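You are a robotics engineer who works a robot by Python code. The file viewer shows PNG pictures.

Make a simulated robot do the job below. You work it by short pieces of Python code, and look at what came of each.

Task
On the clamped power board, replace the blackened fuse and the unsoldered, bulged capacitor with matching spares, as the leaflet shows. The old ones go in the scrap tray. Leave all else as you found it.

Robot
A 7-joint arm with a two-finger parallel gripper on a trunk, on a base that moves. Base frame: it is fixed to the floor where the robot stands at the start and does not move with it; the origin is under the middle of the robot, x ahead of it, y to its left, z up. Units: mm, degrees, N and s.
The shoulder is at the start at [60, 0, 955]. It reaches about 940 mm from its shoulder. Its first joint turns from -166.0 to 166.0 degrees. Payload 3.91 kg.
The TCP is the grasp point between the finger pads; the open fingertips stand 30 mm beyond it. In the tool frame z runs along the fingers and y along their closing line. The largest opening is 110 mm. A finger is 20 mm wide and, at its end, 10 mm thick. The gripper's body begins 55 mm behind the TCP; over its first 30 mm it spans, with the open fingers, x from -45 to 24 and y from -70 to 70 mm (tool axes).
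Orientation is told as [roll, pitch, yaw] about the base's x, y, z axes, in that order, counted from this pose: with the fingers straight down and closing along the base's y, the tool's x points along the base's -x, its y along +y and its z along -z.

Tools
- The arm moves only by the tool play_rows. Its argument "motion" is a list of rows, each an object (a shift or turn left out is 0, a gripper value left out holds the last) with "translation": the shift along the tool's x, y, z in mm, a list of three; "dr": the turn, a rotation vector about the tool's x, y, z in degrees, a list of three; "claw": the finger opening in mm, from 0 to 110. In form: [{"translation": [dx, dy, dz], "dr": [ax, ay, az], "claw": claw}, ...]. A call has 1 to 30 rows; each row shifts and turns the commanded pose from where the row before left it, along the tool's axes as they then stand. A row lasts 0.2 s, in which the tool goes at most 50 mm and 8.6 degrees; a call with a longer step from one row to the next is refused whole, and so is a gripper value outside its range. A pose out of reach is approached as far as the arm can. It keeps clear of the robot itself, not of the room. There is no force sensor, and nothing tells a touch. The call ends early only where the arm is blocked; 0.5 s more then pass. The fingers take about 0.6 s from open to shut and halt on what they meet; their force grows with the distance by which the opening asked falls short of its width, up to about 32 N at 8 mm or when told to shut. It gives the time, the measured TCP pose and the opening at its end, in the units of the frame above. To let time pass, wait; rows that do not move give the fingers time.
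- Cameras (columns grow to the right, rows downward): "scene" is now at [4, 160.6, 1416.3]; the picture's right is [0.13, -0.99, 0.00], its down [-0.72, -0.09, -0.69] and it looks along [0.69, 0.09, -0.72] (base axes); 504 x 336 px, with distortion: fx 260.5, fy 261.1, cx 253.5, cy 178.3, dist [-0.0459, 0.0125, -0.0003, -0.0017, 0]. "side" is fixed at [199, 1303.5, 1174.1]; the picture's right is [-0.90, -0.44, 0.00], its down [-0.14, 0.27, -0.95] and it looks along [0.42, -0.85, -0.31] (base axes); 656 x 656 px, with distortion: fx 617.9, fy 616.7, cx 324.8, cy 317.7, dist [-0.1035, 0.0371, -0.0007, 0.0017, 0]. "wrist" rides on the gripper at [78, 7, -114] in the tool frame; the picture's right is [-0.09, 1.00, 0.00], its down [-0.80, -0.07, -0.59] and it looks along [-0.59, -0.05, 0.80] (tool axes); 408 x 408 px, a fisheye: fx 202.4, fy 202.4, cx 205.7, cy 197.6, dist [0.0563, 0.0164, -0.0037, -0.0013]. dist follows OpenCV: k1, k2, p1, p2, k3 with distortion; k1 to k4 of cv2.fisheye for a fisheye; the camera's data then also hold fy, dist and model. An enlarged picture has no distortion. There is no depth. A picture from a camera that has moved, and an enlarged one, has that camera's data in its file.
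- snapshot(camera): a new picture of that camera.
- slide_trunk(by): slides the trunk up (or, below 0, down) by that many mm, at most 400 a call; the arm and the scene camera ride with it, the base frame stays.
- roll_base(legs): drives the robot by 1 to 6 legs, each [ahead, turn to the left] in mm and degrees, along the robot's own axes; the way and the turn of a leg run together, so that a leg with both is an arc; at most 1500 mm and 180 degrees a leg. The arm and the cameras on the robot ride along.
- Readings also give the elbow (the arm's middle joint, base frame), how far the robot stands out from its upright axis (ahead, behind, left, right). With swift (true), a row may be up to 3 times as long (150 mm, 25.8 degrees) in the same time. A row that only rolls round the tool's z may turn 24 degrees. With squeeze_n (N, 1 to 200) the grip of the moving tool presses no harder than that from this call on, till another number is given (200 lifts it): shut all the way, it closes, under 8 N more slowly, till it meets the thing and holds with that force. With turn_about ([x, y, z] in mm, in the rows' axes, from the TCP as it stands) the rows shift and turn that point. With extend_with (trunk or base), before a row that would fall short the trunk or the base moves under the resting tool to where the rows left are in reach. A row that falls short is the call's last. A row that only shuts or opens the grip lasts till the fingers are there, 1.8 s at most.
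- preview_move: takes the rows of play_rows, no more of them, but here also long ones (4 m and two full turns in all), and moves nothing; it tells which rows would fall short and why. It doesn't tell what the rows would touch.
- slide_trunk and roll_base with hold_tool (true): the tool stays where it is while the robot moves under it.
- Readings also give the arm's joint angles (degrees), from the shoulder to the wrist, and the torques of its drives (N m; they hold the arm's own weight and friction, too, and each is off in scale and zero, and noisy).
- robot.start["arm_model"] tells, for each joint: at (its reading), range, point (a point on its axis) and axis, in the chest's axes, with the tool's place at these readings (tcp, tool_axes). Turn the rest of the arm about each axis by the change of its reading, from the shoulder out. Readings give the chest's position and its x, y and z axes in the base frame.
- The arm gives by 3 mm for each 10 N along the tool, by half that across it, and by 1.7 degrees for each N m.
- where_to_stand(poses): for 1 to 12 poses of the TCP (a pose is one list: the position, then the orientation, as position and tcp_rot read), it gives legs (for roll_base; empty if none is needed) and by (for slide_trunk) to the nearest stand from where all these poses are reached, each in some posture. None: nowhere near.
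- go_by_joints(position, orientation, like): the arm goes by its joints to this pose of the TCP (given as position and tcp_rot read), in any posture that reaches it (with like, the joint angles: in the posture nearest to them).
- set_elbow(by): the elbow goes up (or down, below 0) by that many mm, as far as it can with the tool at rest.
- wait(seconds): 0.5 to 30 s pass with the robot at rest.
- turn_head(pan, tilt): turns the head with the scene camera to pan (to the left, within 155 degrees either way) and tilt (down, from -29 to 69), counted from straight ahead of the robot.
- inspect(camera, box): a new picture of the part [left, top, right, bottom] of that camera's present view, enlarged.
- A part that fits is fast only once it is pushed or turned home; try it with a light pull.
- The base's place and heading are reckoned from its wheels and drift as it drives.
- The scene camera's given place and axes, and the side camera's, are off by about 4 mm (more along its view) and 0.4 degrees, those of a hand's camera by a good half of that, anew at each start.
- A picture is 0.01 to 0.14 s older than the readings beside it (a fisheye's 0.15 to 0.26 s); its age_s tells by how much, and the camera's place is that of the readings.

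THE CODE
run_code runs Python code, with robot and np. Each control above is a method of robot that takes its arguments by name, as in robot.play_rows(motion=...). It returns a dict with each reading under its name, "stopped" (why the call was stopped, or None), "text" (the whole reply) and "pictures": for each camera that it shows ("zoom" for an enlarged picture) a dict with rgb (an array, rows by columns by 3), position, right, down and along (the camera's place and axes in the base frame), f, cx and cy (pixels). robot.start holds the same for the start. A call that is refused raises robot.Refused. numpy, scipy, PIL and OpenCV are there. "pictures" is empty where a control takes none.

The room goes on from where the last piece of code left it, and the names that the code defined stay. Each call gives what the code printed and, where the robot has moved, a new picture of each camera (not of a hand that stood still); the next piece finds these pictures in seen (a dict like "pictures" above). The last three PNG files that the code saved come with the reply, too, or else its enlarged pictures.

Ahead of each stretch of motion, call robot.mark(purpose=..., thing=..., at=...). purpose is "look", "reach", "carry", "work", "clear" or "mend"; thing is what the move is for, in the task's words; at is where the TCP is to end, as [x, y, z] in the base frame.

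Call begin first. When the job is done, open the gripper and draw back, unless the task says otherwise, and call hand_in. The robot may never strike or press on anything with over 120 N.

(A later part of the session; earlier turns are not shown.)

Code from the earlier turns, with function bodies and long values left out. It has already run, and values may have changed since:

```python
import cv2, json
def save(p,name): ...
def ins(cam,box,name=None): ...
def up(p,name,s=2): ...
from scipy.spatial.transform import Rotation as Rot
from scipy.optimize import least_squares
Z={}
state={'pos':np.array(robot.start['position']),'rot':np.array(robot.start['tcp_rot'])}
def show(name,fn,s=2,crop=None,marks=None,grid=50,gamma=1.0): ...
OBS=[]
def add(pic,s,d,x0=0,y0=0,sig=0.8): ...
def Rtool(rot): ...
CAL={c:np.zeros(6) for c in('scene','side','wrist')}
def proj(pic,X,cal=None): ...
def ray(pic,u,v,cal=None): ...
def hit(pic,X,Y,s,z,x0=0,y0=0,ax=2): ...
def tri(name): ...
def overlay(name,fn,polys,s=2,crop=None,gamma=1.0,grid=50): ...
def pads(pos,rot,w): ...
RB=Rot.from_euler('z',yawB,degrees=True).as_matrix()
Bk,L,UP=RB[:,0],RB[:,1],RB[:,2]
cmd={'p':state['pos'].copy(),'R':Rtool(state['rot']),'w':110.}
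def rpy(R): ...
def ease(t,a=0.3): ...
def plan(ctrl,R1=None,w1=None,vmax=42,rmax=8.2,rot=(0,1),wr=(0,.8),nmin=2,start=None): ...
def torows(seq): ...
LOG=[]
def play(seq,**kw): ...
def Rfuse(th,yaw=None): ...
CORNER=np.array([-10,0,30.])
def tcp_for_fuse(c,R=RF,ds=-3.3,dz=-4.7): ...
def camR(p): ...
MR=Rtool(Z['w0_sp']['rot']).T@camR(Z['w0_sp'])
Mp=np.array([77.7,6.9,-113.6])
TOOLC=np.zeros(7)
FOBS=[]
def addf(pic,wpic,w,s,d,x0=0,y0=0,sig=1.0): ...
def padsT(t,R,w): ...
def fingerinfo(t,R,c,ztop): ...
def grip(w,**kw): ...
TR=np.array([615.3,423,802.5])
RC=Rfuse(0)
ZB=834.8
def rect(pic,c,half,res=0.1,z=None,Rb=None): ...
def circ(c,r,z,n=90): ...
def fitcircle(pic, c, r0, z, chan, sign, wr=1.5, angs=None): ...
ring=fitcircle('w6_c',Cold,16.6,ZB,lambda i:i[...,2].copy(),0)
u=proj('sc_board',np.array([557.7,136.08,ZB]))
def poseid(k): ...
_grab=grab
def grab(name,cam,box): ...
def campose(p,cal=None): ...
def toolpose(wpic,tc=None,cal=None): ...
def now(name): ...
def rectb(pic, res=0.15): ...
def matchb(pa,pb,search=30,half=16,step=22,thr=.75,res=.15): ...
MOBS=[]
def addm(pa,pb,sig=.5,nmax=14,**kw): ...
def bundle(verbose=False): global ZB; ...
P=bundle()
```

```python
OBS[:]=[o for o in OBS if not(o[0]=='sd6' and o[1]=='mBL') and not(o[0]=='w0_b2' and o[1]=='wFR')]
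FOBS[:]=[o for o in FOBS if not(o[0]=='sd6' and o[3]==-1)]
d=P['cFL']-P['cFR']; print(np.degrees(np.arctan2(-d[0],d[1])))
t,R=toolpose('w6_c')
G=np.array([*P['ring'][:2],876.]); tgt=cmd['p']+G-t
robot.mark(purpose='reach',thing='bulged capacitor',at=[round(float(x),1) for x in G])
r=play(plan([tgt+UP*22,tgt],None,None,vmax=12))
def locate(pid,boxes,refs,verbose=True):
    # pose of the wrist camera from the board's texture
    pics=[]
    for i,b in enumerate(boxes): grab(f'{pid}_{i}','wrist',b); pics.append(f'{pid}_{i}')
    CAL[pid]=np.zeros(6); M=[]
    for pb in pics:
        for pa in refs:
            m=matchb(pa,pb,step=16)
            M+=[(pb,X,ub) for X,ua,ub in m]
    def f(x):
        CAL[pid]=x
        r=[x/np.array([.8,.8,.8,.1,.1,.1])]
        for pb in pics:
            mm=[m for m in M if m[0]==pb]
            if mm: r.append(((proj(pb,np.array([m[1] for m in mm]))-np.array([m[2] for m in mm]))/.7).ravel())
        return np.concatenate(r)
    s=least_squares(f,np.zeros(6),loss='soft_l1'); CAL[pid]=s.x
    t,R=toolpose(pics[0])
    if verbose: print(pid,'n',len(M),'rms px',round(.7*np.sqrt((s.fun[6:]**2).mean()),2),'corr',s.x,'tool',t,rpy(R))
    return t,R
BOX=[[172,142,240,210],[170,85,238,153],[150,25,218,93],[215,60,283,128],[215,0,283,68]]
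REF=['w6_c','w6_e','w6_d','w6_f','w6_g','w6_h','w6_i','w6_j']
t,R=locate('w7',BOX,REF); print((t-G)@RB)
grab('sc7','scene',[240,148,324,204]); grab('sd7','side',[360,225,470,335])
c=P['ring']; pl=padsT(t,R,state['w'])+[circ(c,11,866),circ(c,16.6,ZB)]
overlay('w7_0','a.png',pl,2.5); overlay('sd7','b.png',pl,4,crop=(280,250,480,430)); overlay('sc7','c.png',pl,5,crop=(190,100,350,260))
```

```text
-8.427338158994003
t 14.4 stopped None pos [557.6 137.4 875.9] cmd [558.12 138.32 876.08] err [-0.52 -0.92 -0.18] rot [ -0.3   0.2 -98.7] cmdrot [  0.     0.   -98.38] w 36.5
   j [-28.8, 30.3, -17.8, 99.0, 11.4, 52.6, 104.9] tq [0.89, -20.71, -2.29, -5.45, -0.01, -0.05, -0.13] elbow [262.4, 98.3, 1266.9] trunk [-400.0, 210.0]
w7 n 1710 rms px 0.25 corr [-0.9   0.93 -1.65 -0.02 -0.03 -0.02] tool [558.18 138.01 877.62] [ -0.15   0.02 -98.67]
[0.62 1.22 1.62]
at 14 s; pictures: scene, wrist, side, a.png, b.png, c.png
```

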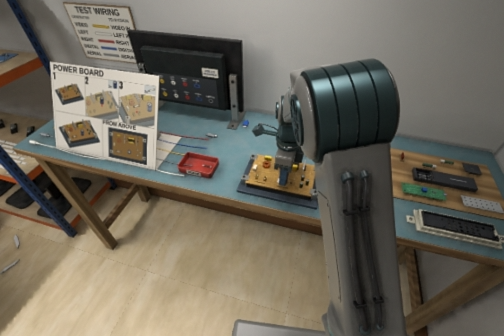

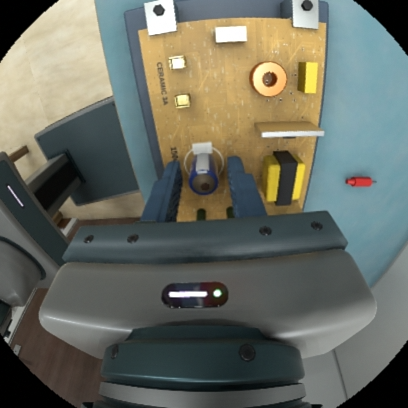

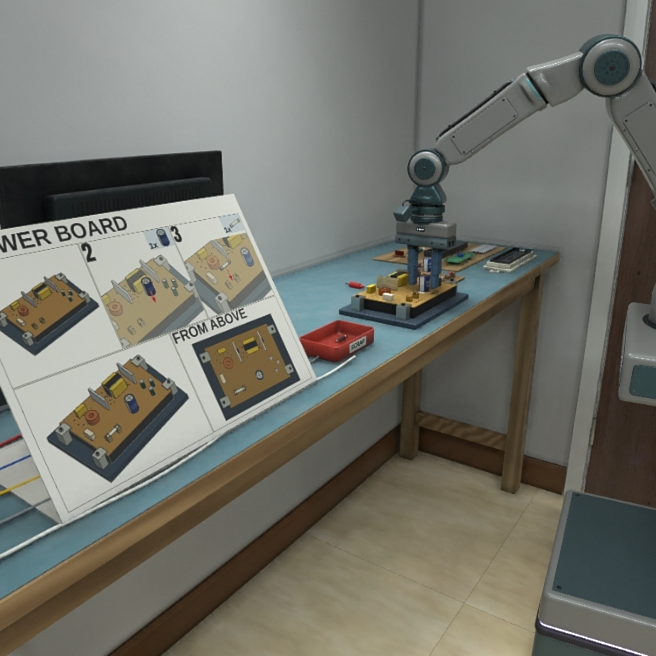

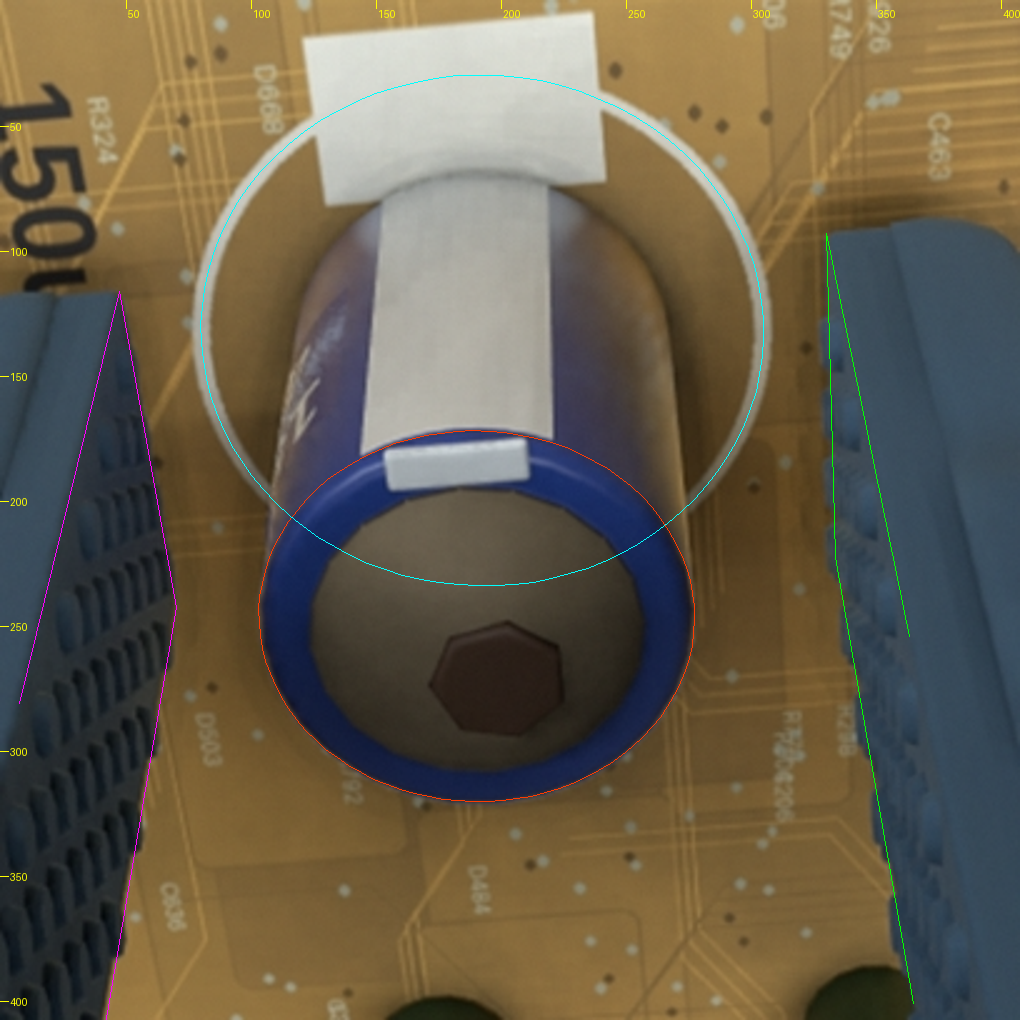

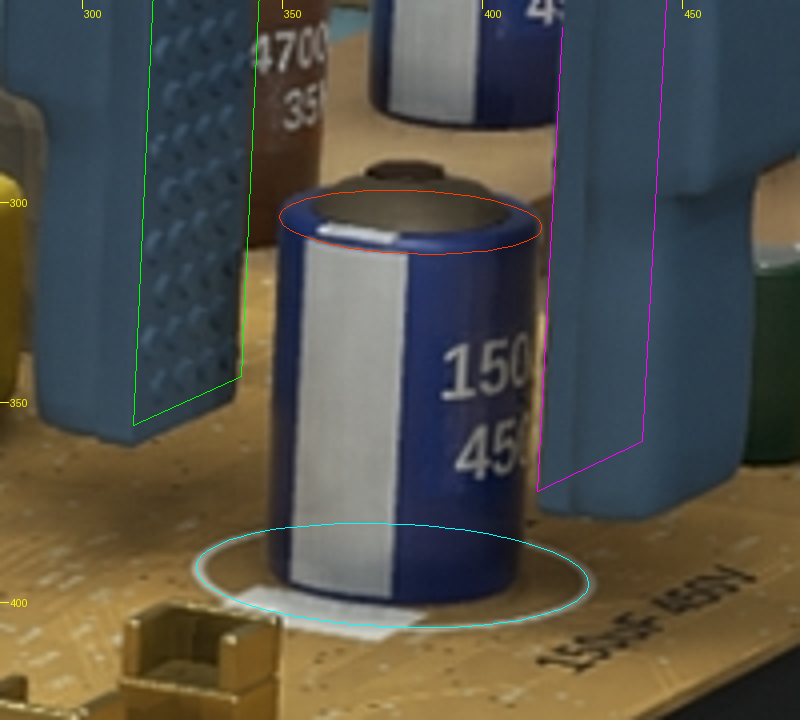

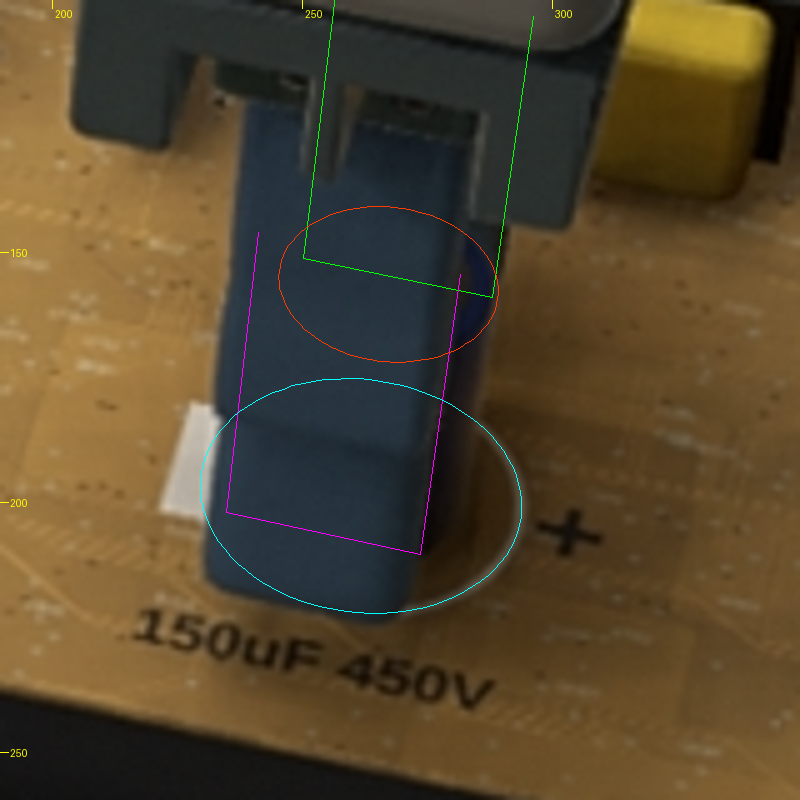

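```python
r=robot.wait(seconds=0.5); print(r['time'],r['position'],r['tcp_rot'])
state.update(pos=np.array(r['position']),rot=np.array(r['tcp_rot']))
t,R=locate('w8',BOX,REF); print((t-G)@RB, Z['w8_0']['age_s'], Z['w8_0']['position'],Z['w7_0']['position'])
grab('sd8','side',[360,225,470,335]); pl=padsT(t,R,state['w'])+[circ(c,11,866),circ(c,16.6,ZB)]
overlay('sd8','b.png',pl,4,crop=(280,250,480,430))
t6,R6=toolpose('w6_c'); overlay('sd6','c.png',padsT(t6,R6,36.2),4,crop=(280,150,480,330))
```

```text
14.9 [558.3, 137.4, 876.8] [-0.1, 0.1, -98.6]
w8 n 1696 rms px 0.24 corr [ 0.11 -0.86  0.49 -0.03 -0.   -0.02] tool [558.27 138.22 876.42] [ -0.09   0.03 -98.63]
[0.68 1.44 0.42] 0.166 [576.6 213.9 991.4] [577.7 213.6 989.8]
at 15 s; pictures: scene, wrist, side, b.png, c.png
```

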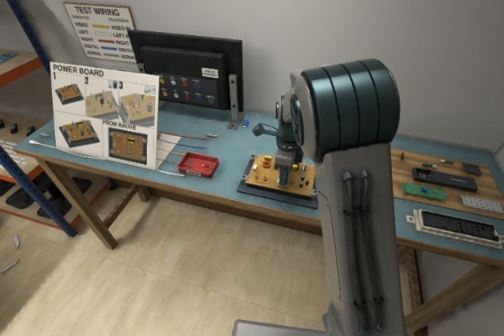

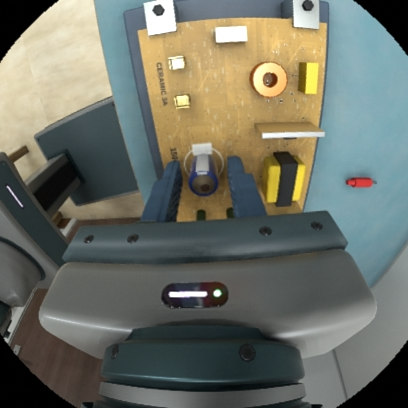

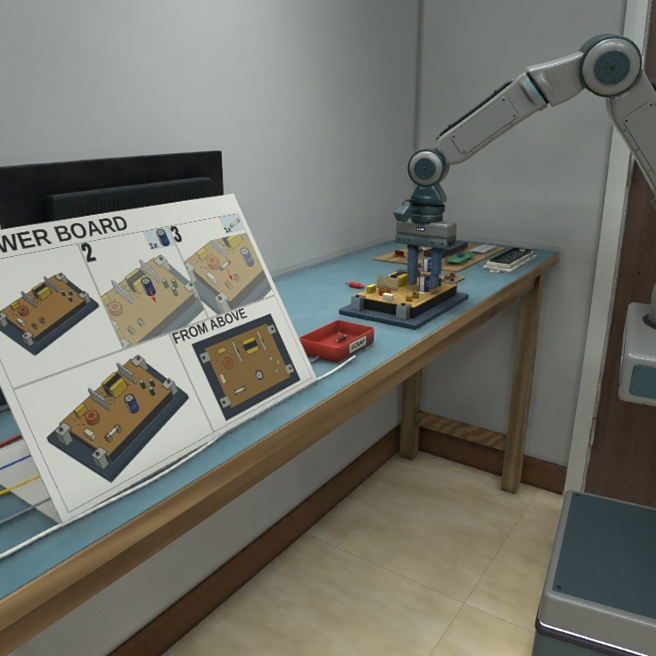

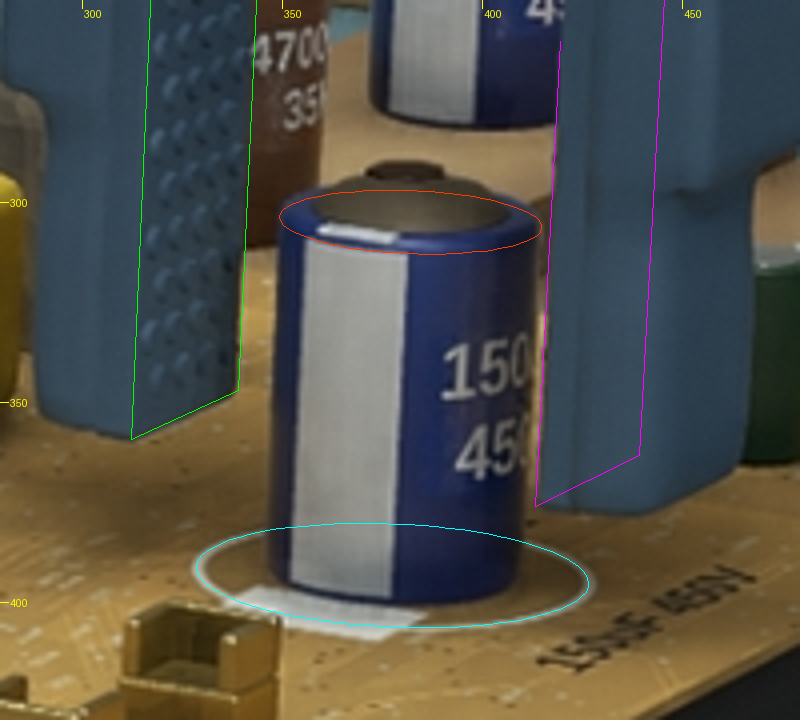

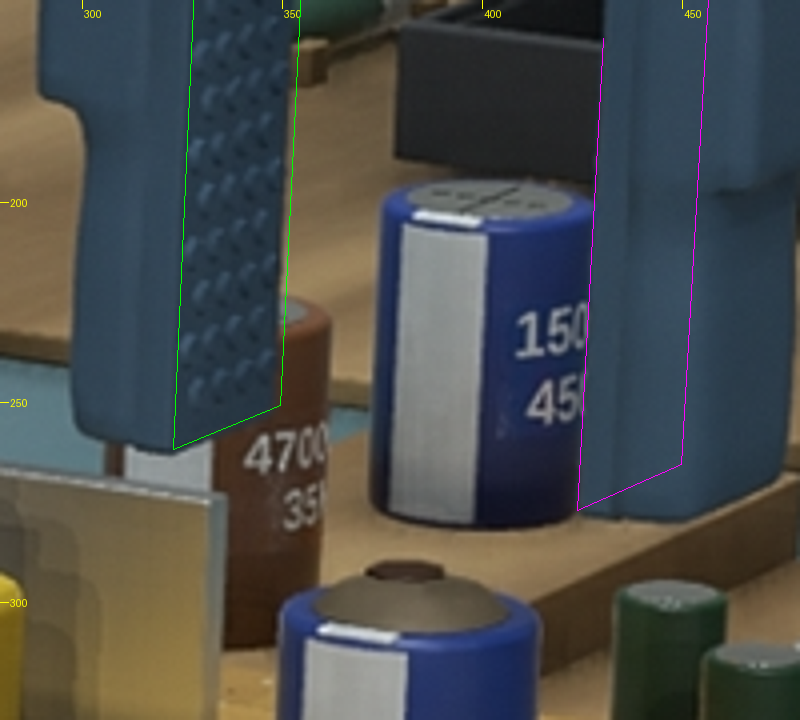

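```python
def settle():
    r=robot.wait(seconds=0.5); state.update(pos=np.array(r['position']),rot=np.array(r['tcp_rot']),w=r['width'],r=r); return r
dl=G-t; dl[2]=0
p1=cmd['p']+dl
r=play([dict(p=p1,R=RC,w=31.),dict(p=p1,R=RC,w=0.)],squeeze_n=28)
t,R=locate('w9',BOX,REF); print((t-G)@RB)
show('w9_0','a.png',2)
if 18<r['width']<23.5:
    robot.mark(purpose='work',thing='bulged capacitor',at=[round(float(x),1) for x in cmd['p']+UP*42])
    r=play(plan([cmd['p']+UP*42],vmax=8)); settle()
    t,R=locate('w10',BOX,REF); print((t-G)@RB)
    grab('w10_c','wrist',[170,115,238,183]); show('w10_c','b.png',2.5)
    grab('sd10','side',[360,225,470,335]); show('sd10','c.png',4,crop=(280,170,480,430),gamma=.8)
```

```text
t 15.8 stopped None pos [556.3 137.7 877.2] cmd [557.24 137.   876.08] err [-0.94  0.7   1.12] rot [  0.3   0.2 -98.5] cmdrot [  0.     0.   -98.38] w 20.7
   j [-28.8, 29.8, -17.9, 99.7, 11.3, 52.0, 104.7] tq [0.59, -18.51, -2.25, -4.08, -0.01, 0.47, -0.05] elbow [260.9, 94.8, 1267.2] trunk [-400.0, 210.0]
w9 n 1644 rms px 0.27 corr [ 0.43 -1.22 -0.01 -0.1  -0.04 -0.15] tool [557.02 136.89 876.73] [  0.12   0.08 -98.43]
[-0.37 -0.06  0.73]
t 17.5 stopped None pos [556.5 137.1 916.8] cmd [557.24 137.   918.08] err [-0.74  0.1  -1.28] rot [  0.1   0.2 -98.6] cmdrot [  0.     0.   -98.38] w 20.7
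   j [-29.5, 26.9, -18.7, 96.9, 10.0, 57.7, 105.8] tq [1.11, -19.57, -1.94, -6.35, -0.01, 0.03, -0.11] elbow [243.0, 92.5, 1276.8] trunk [-400.0, 210.0]
w10 n 2117 rms px 0.21 corr [-0.26 -0.87  0.18 -0.04  0.05 -0.01] tool [557.03 137.98 917.28] [  0.11   0.07 -98.51]
[-0.52  1.03 41.28]
at 18 s; pictures: scene, wrist, side, a.png, b.png, c.png
```

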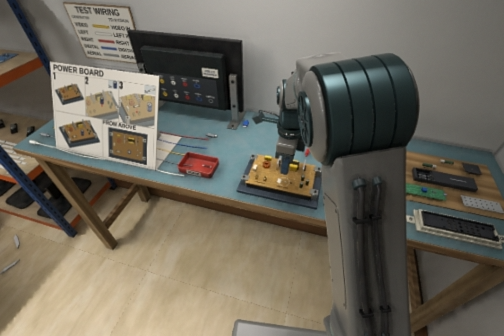

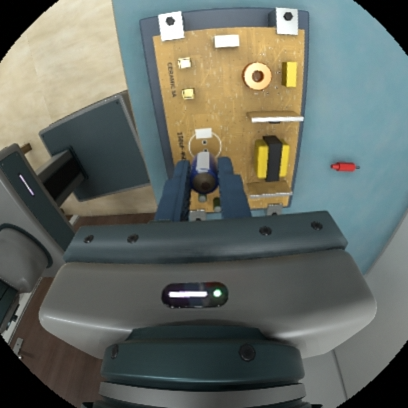

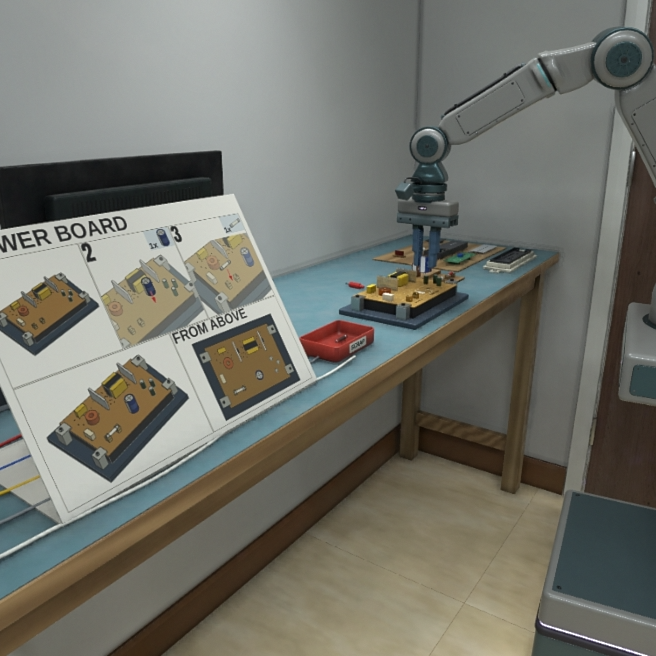

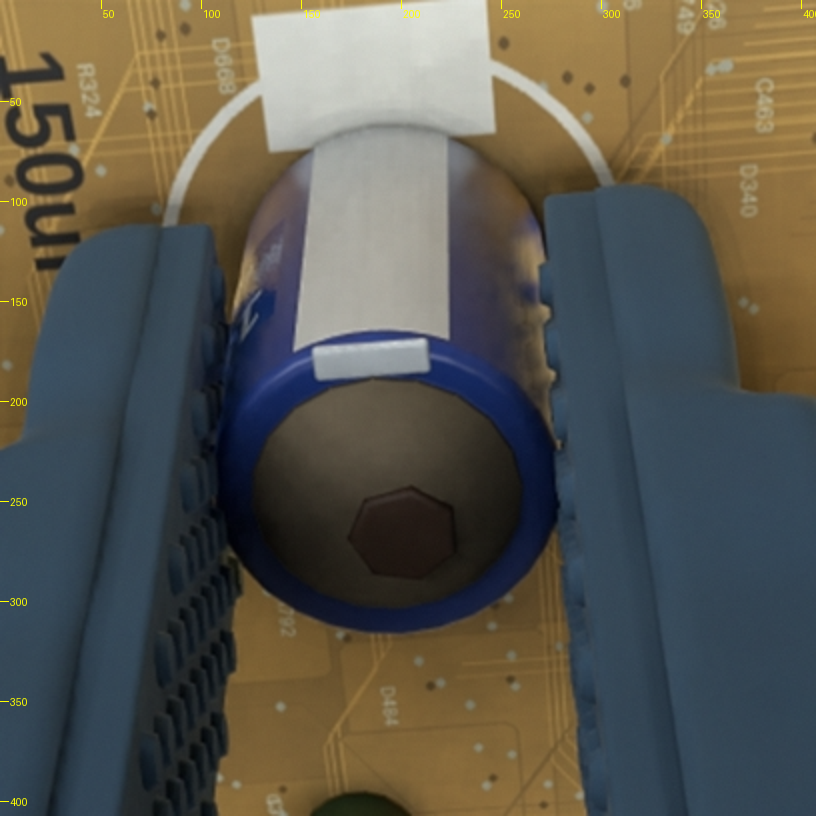

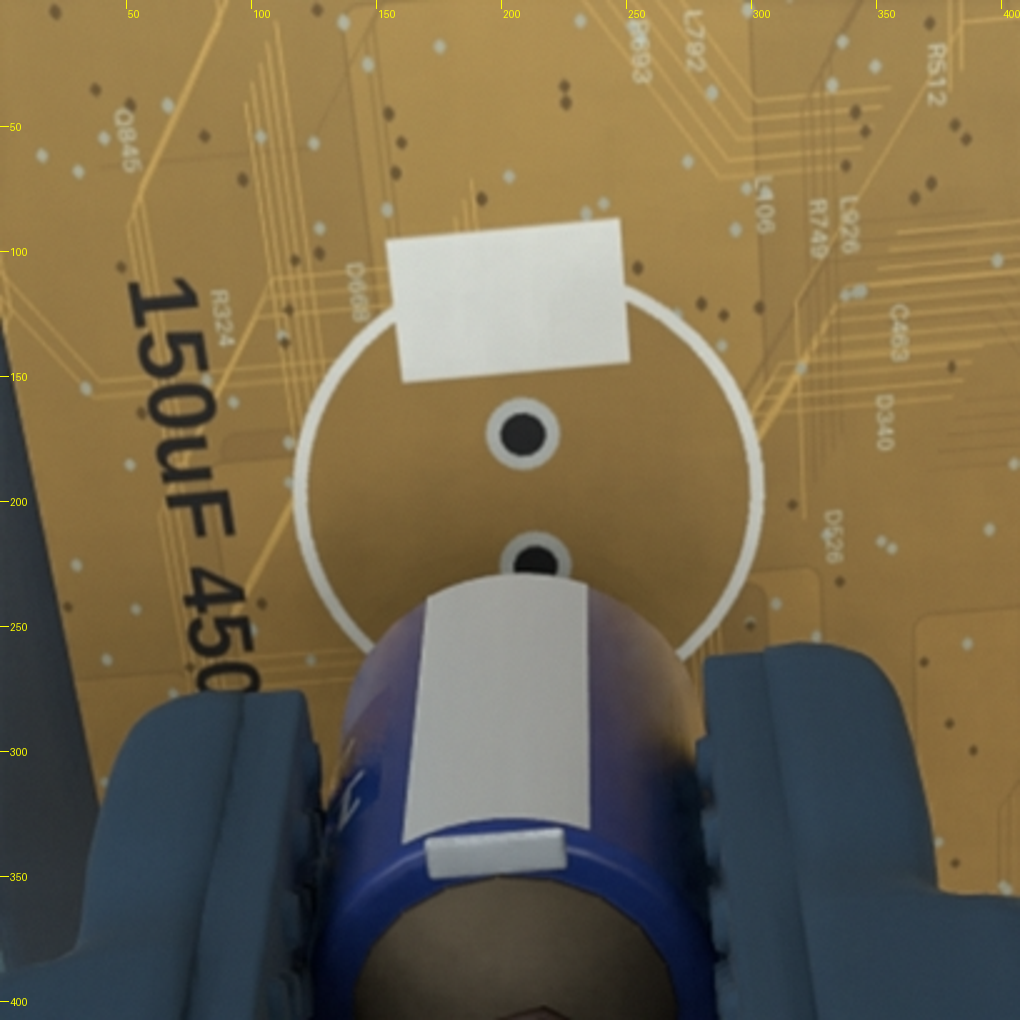

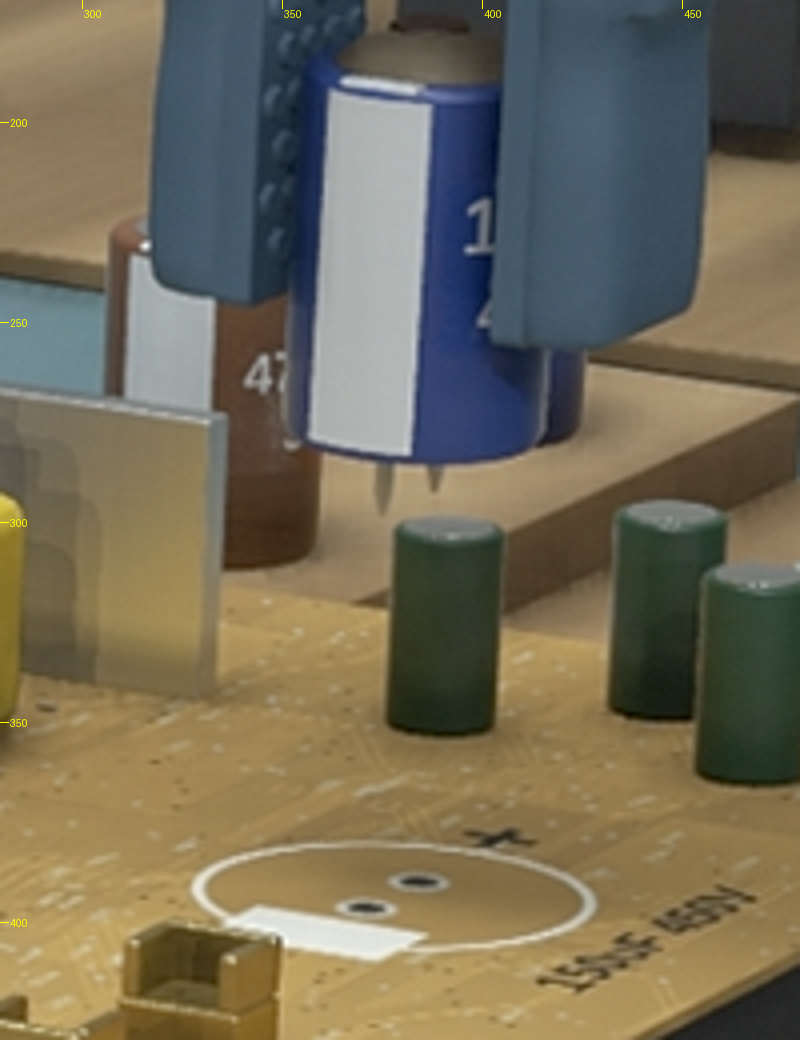

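```python
h1=fitcircle('w10_c',hit('w10_c',522,434,2.5,ZB),1.6,ZB,lambda i:i[...,2].copy(),1,wr=.5); print(h1)
h2=fitcircle('w10_c',hit('w10_c',536,566,2.5,ZB),1.6,ZB,lambda i:i[...,2].copy(),1,wr=.5,angs=np.arange(0,170,5)); print(h2)
print((h1[0]+h2[0])/2, np.linalg.norm(h1[0]-h2[0]),P['ring'],np.degrees(np.arctan2(-(h1[0]-h2[0])[0],(h1[0]-h2[0])[1])))
for n,q in dict(cable=(395,330),fL=(525,327),fR=(612,346)).items(): print(n,(hit('sc6_t',*q,2,806)-TR)@RB)
grab('sc10_sp','scene',[315,150,399,206]); 
# spare capacitor from earlier views
print([hit('sd_board',925,279,2,z) for z in (845.6,)], P['brown'], P['brown']-L*60)
print('base sc', hit('sc_sp',697,333,2.5,813))
# pin tips of the old one in the side view
for q in [(384,515),(436,493)]:
    C,d=ray('sd10',q[0]/4-.5+280,q[1]/4-.5+170); s=((t+L*(5 if q[0]<400 else -5)-C)@L)/(d@L); print(R.T@(C+s*d-t))
```

```text
(array([558.19, 141.84]), np.float64(1.5883504907953523), np.float64(0.018993535543565532))
(array([556.72, 131.88]), np.float64(1.623032018869875), np.float64(0.018060521797819473))
[557.45 136.86] 10.061751548428044 [557.39 136.89 834.87] -8.387684602271603
cable [-3.09 24.42  3.5 ]
fL [  8.53 -10.96   3.5 ]
fR [  8.2  -38.04   3.5 ]
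[array([ 628.3 , -113.79,  845.6 ])] [637.29 -54.78 845.59] [ 628.54 -114.14  845.59]
base sc [ 630.94 -116.71  813.  ]
[ 4.94  0.14 47.65]
[-5.06  0.21 47.78]
at 18 s; pictures: 106_zoom.png
```

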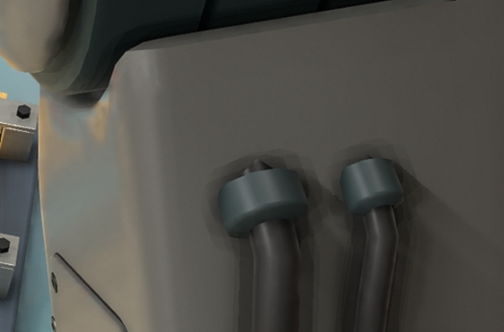

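```python
HOLE=np.array([557.43,136.87,ZB])
R40=Rfuse(40)
bc=TR-Bk*7+L*13+UP*9.3
T=bc-R40@np.array([0,0,41.7])
robot.mark(purpose='carry',thing='bulged capacitor',at=[round(float(x),1) for x in T])
p0=cmd['p']
seq=plan([p0+UP*10+L*40,T+UP*105-L*5,T+UP*55,T],R40,vmax=38,nmin=11,rot=(.05,.8))
for s in seq: print((s['p']+s['R']@np.array([-5,0,47.7])).round(0),end=' ')
r=play(seq)
t,R=now('w11'); show('w11','a.png',1.5)
grab('sc11','scene',[160,128,244,184]); show('sc11','b.png',2)
grab('sd11','side',[285,280,395,390]); show('sd11','c.png',1.5)
```

```text
[558. 141. 872.] [563. 168. 875.] [569. 207. 879.] [577. 249. 881.] [584. 291. 882.] [592. 333. 881.] [599. 374. 876.] [606. 411. 863.] [610. 433. 837.] [610. 437. 813.] [610. 437. 804.] t 20.6 stopped None pos [604.4 412.4 844.1] cmd [606.36 410.36 843.74] err [-1.96  2.04  0.36] rot [ -0.2  40.  -98.4] cmdrot [  0.    40.   -98.38] w 20.7
   j [-24.1, 46.3, 6.4, 82.6, 49.5, 36.6, 88.8] tq [0.76, -25.64, 0.84, -6.16, 0.41, -0.07, -0.05] elbow [335.8, 123.3, 1189.5] trunk [-400.0, 210.0]
at 21 s; pictures: scene, wrist, side, a.png, b.png, c.png
```

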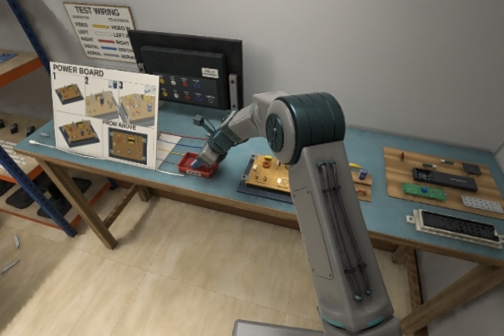

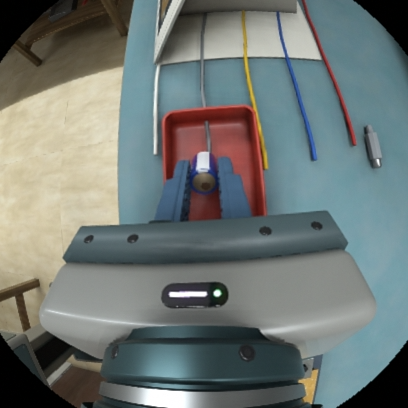

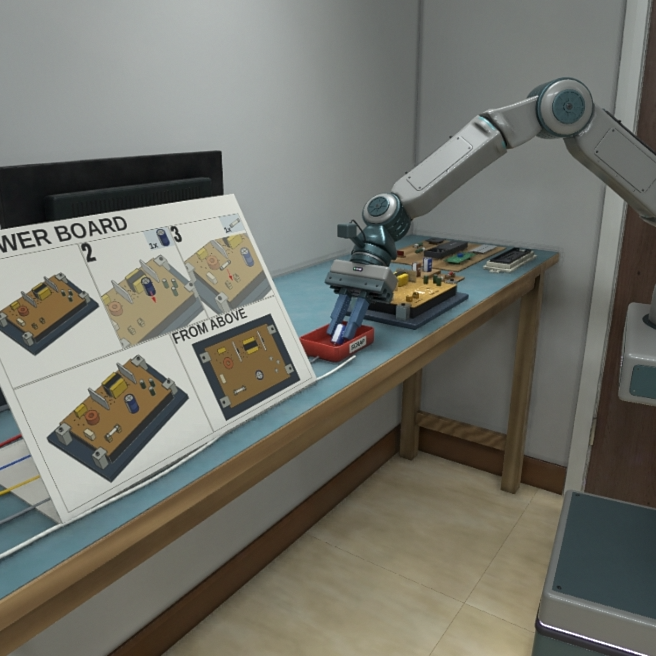

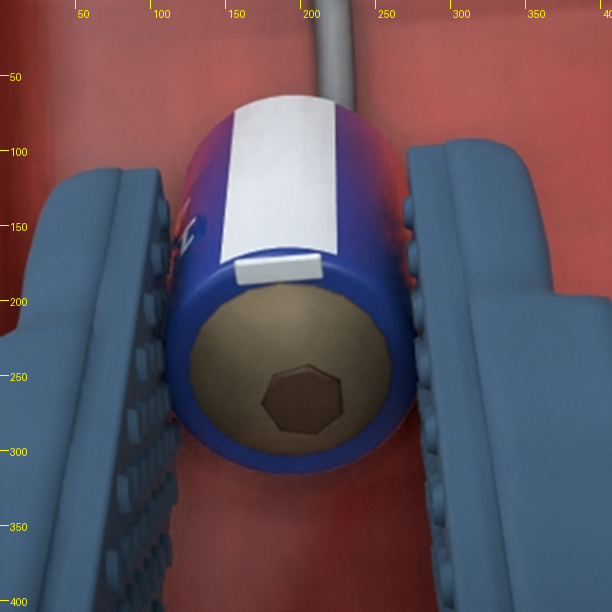

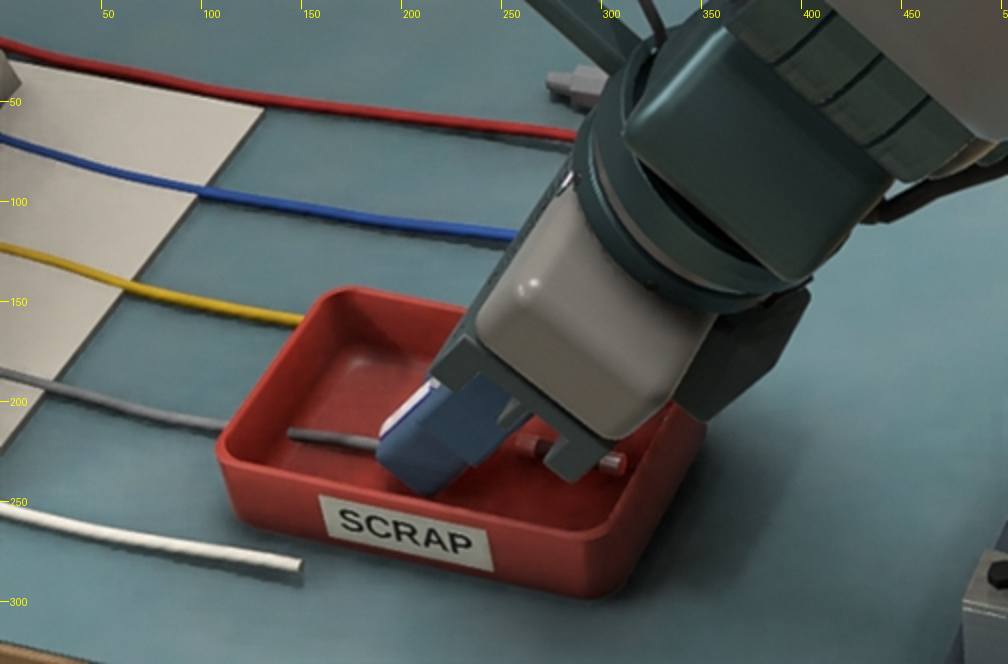

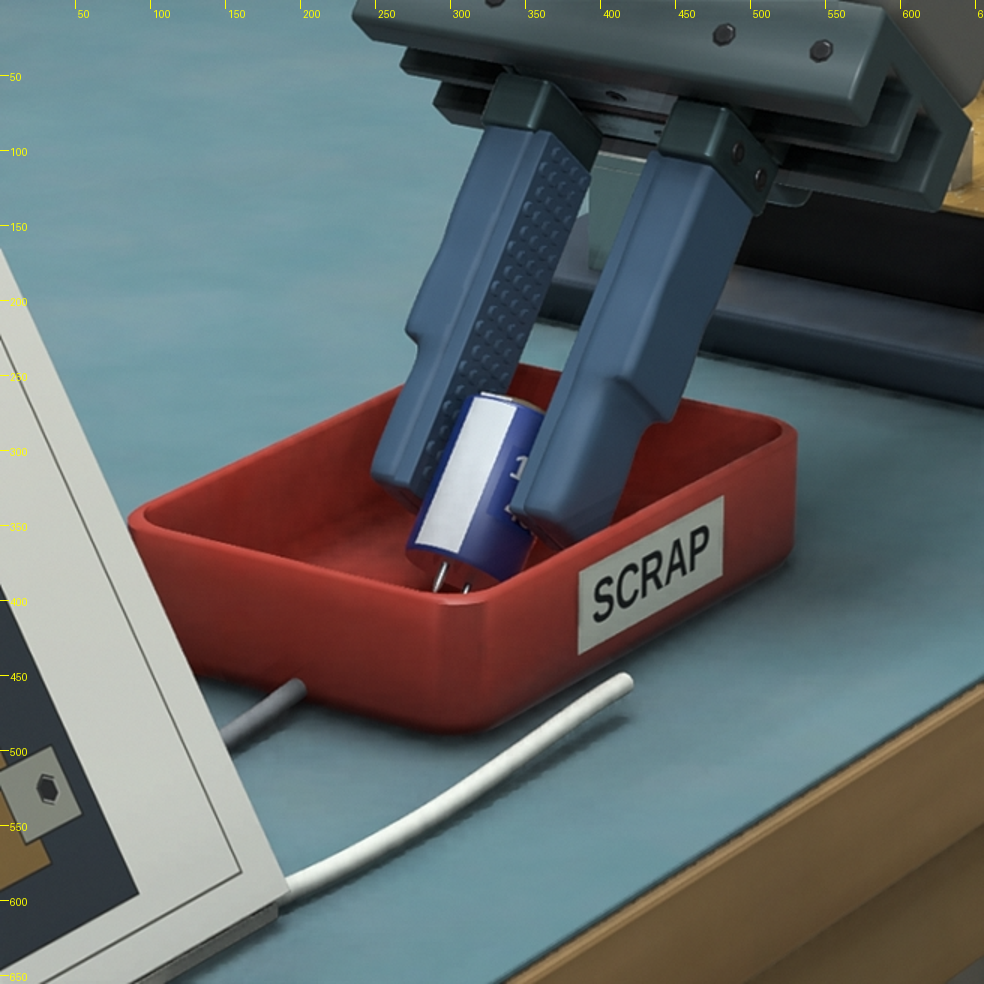

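```python
robot.mark(purpose='clear',thing='bulged capacitor',at=[round(float(x),1) for x in cmd['p']])
r=grip(28)
Cnew=np.array([628.6,-114.2,854.2]); H=Cnew+UP*32
robot.mark(purpose='reach',thing='spare capacitor 150uF 450V',at=[round(float(x),1) for x in Cnew])
p0=cmd['p']
seq=plan([p0+UP*80,p0+UP*150-L*10,H+UP*70+L*120,H+UP*70+L*5,H+UP*35,H],RC,36,vmax=45,rot=(.15,.8),wr=(.3,.8))
for s in seq: print((s['p']+s['R']@CORNER).round(0),end=' ')
r=play(seq); settle()
t,R=now('w12'); print(t,rpy(R))
grab('w12_c','wrist',[170,120,238,188]); show('w12_c','a.png',2.5)
grab('sc12_t','scene',[160,138,244,194]); show('sc12_t','b.png',2)
grab('sd12','side',[375,205,485,315]); show('sd12','c.png',3.5,crop=(160,200,480,480),gamma=.8)
```

```text
t 21.4 stopped None pos [604.4 412.4 844. ] cmd [606.36 410.36 843.74] err [-1.96  2.04  0.26] rot [ -0.2  40.1 -98.4] cmdrot [  0.    40.   -98.38] w 27.9
   j [-24.1, 46.3, 6.4, 82.6, 49.5, 36.6, 88.9] tq [1.3, -25.23, 0.76, -6.06, 0.46, -0.01, -0.08] elbow [335.8, 123.3, 1189.5] trunk [-400.0, 210.0]
[608. 422. 821.] [608. 420. 839.] [609. 411. 866.] [611. 383. 890.] [613. 342. 905.] [616. 298. 915.] [619. 253. 920.] [621. 207. 923.] [623. 162. 925.] [625. 116. 925.] [627.  70. 923.] [628.  25. 921.] [629. -20. 917.] [629. -63. 909.] [629. -98. 898.] [ 628. -120.  880.] [ 627. -124.  862.] [ 627. -124.  856.] t 25.4 stopped None pos [ 628.1 -114.2  886.8] cmd [ 628.6 -114.2  886.2] err [-0.5  0.   0.6] rot [  0.2   0.2 -98.5] cmdrot [  0.     0.   -98.38] w 35.5
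   j [-1.0, 38.1, -19.2, 83.8, 13.7, 60.3, 77.4] tq [0.96, -22.42, -2.48, -6.08, 0.05, -0.09, -0.04] elbow [322.7, -8.6, 1232.2] trunk [-400.0, 210.0]
[ 628.5  -114.36  887.72] [  0.24   0.08 -98.58]
at 26 s; pictures: scene, wrist, side, a.png, b.png, c.png
```

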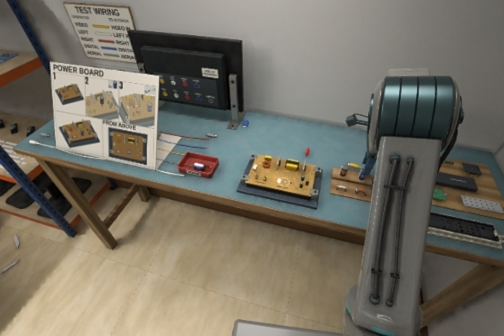

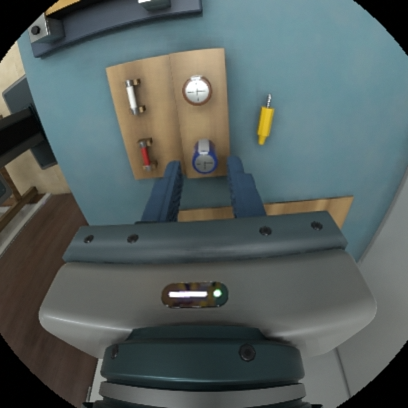

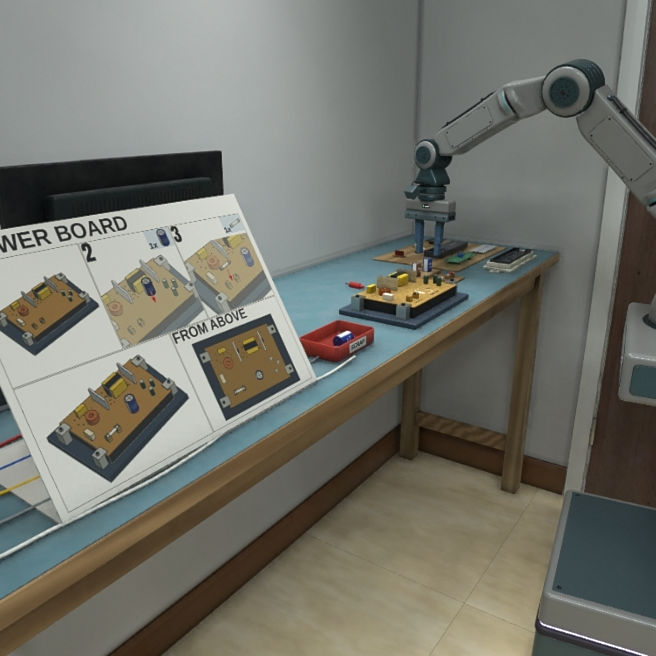

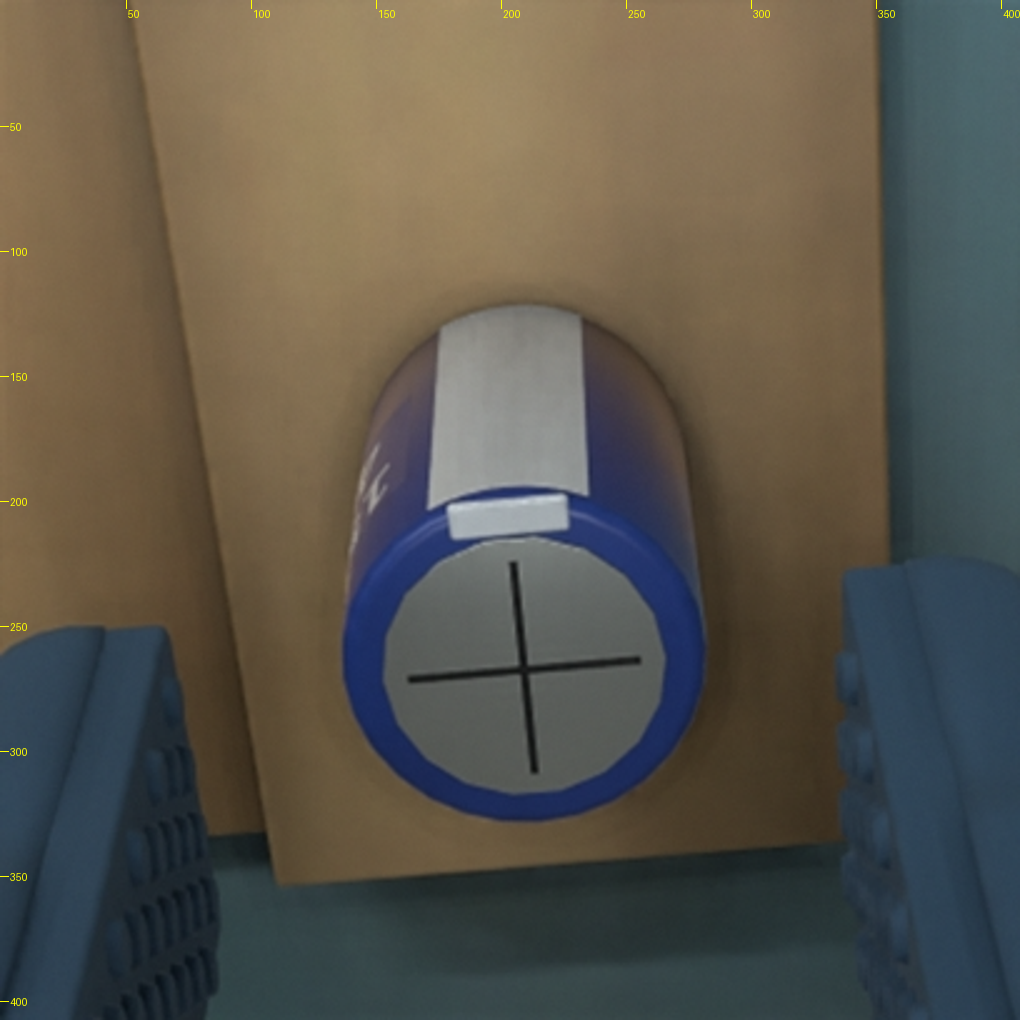

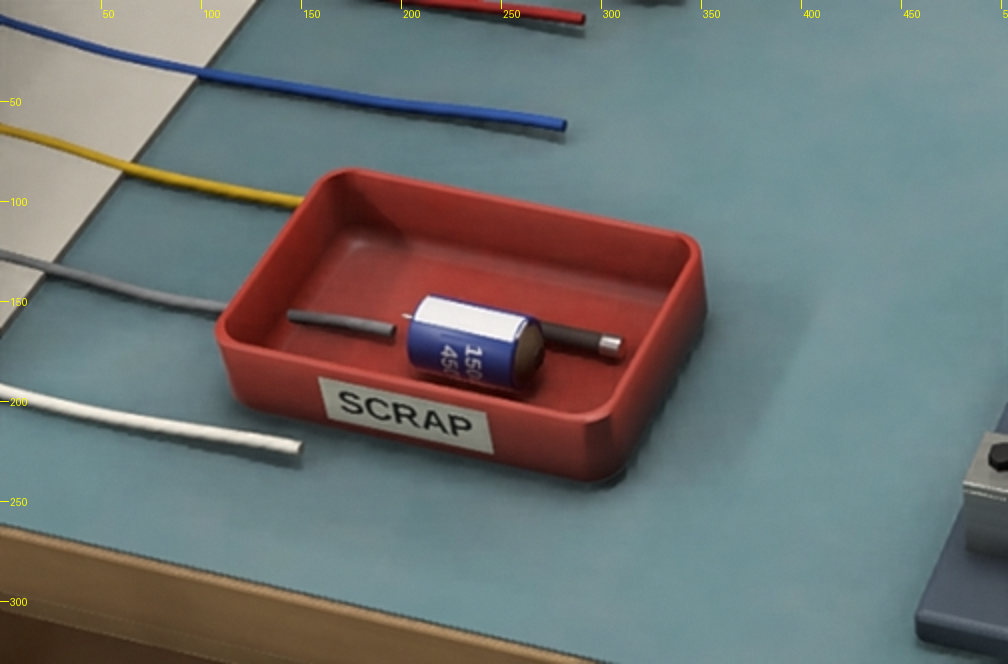

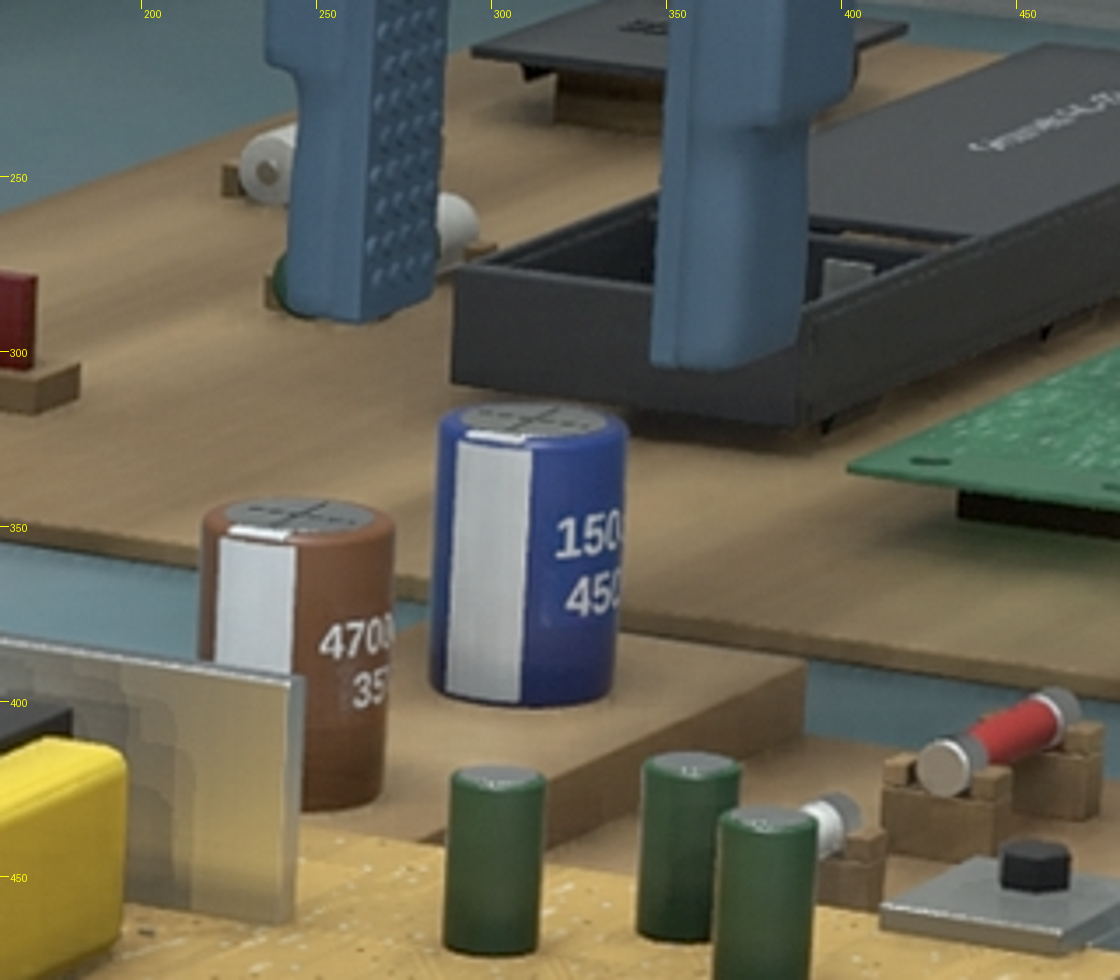

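```python
grab('w12_f','wrist',[98,60,166,128]); grab('w12_b','wrist',[165,40,240,115]); grab('w12_r','wrist',[115,122,183,190])
show('w12_f','a.png',2.5); show('w12_b','b.png',2); show('w12_r','c.png',2)
```

```text
at 26 s; pictures: a.png, b.png, c.png
```

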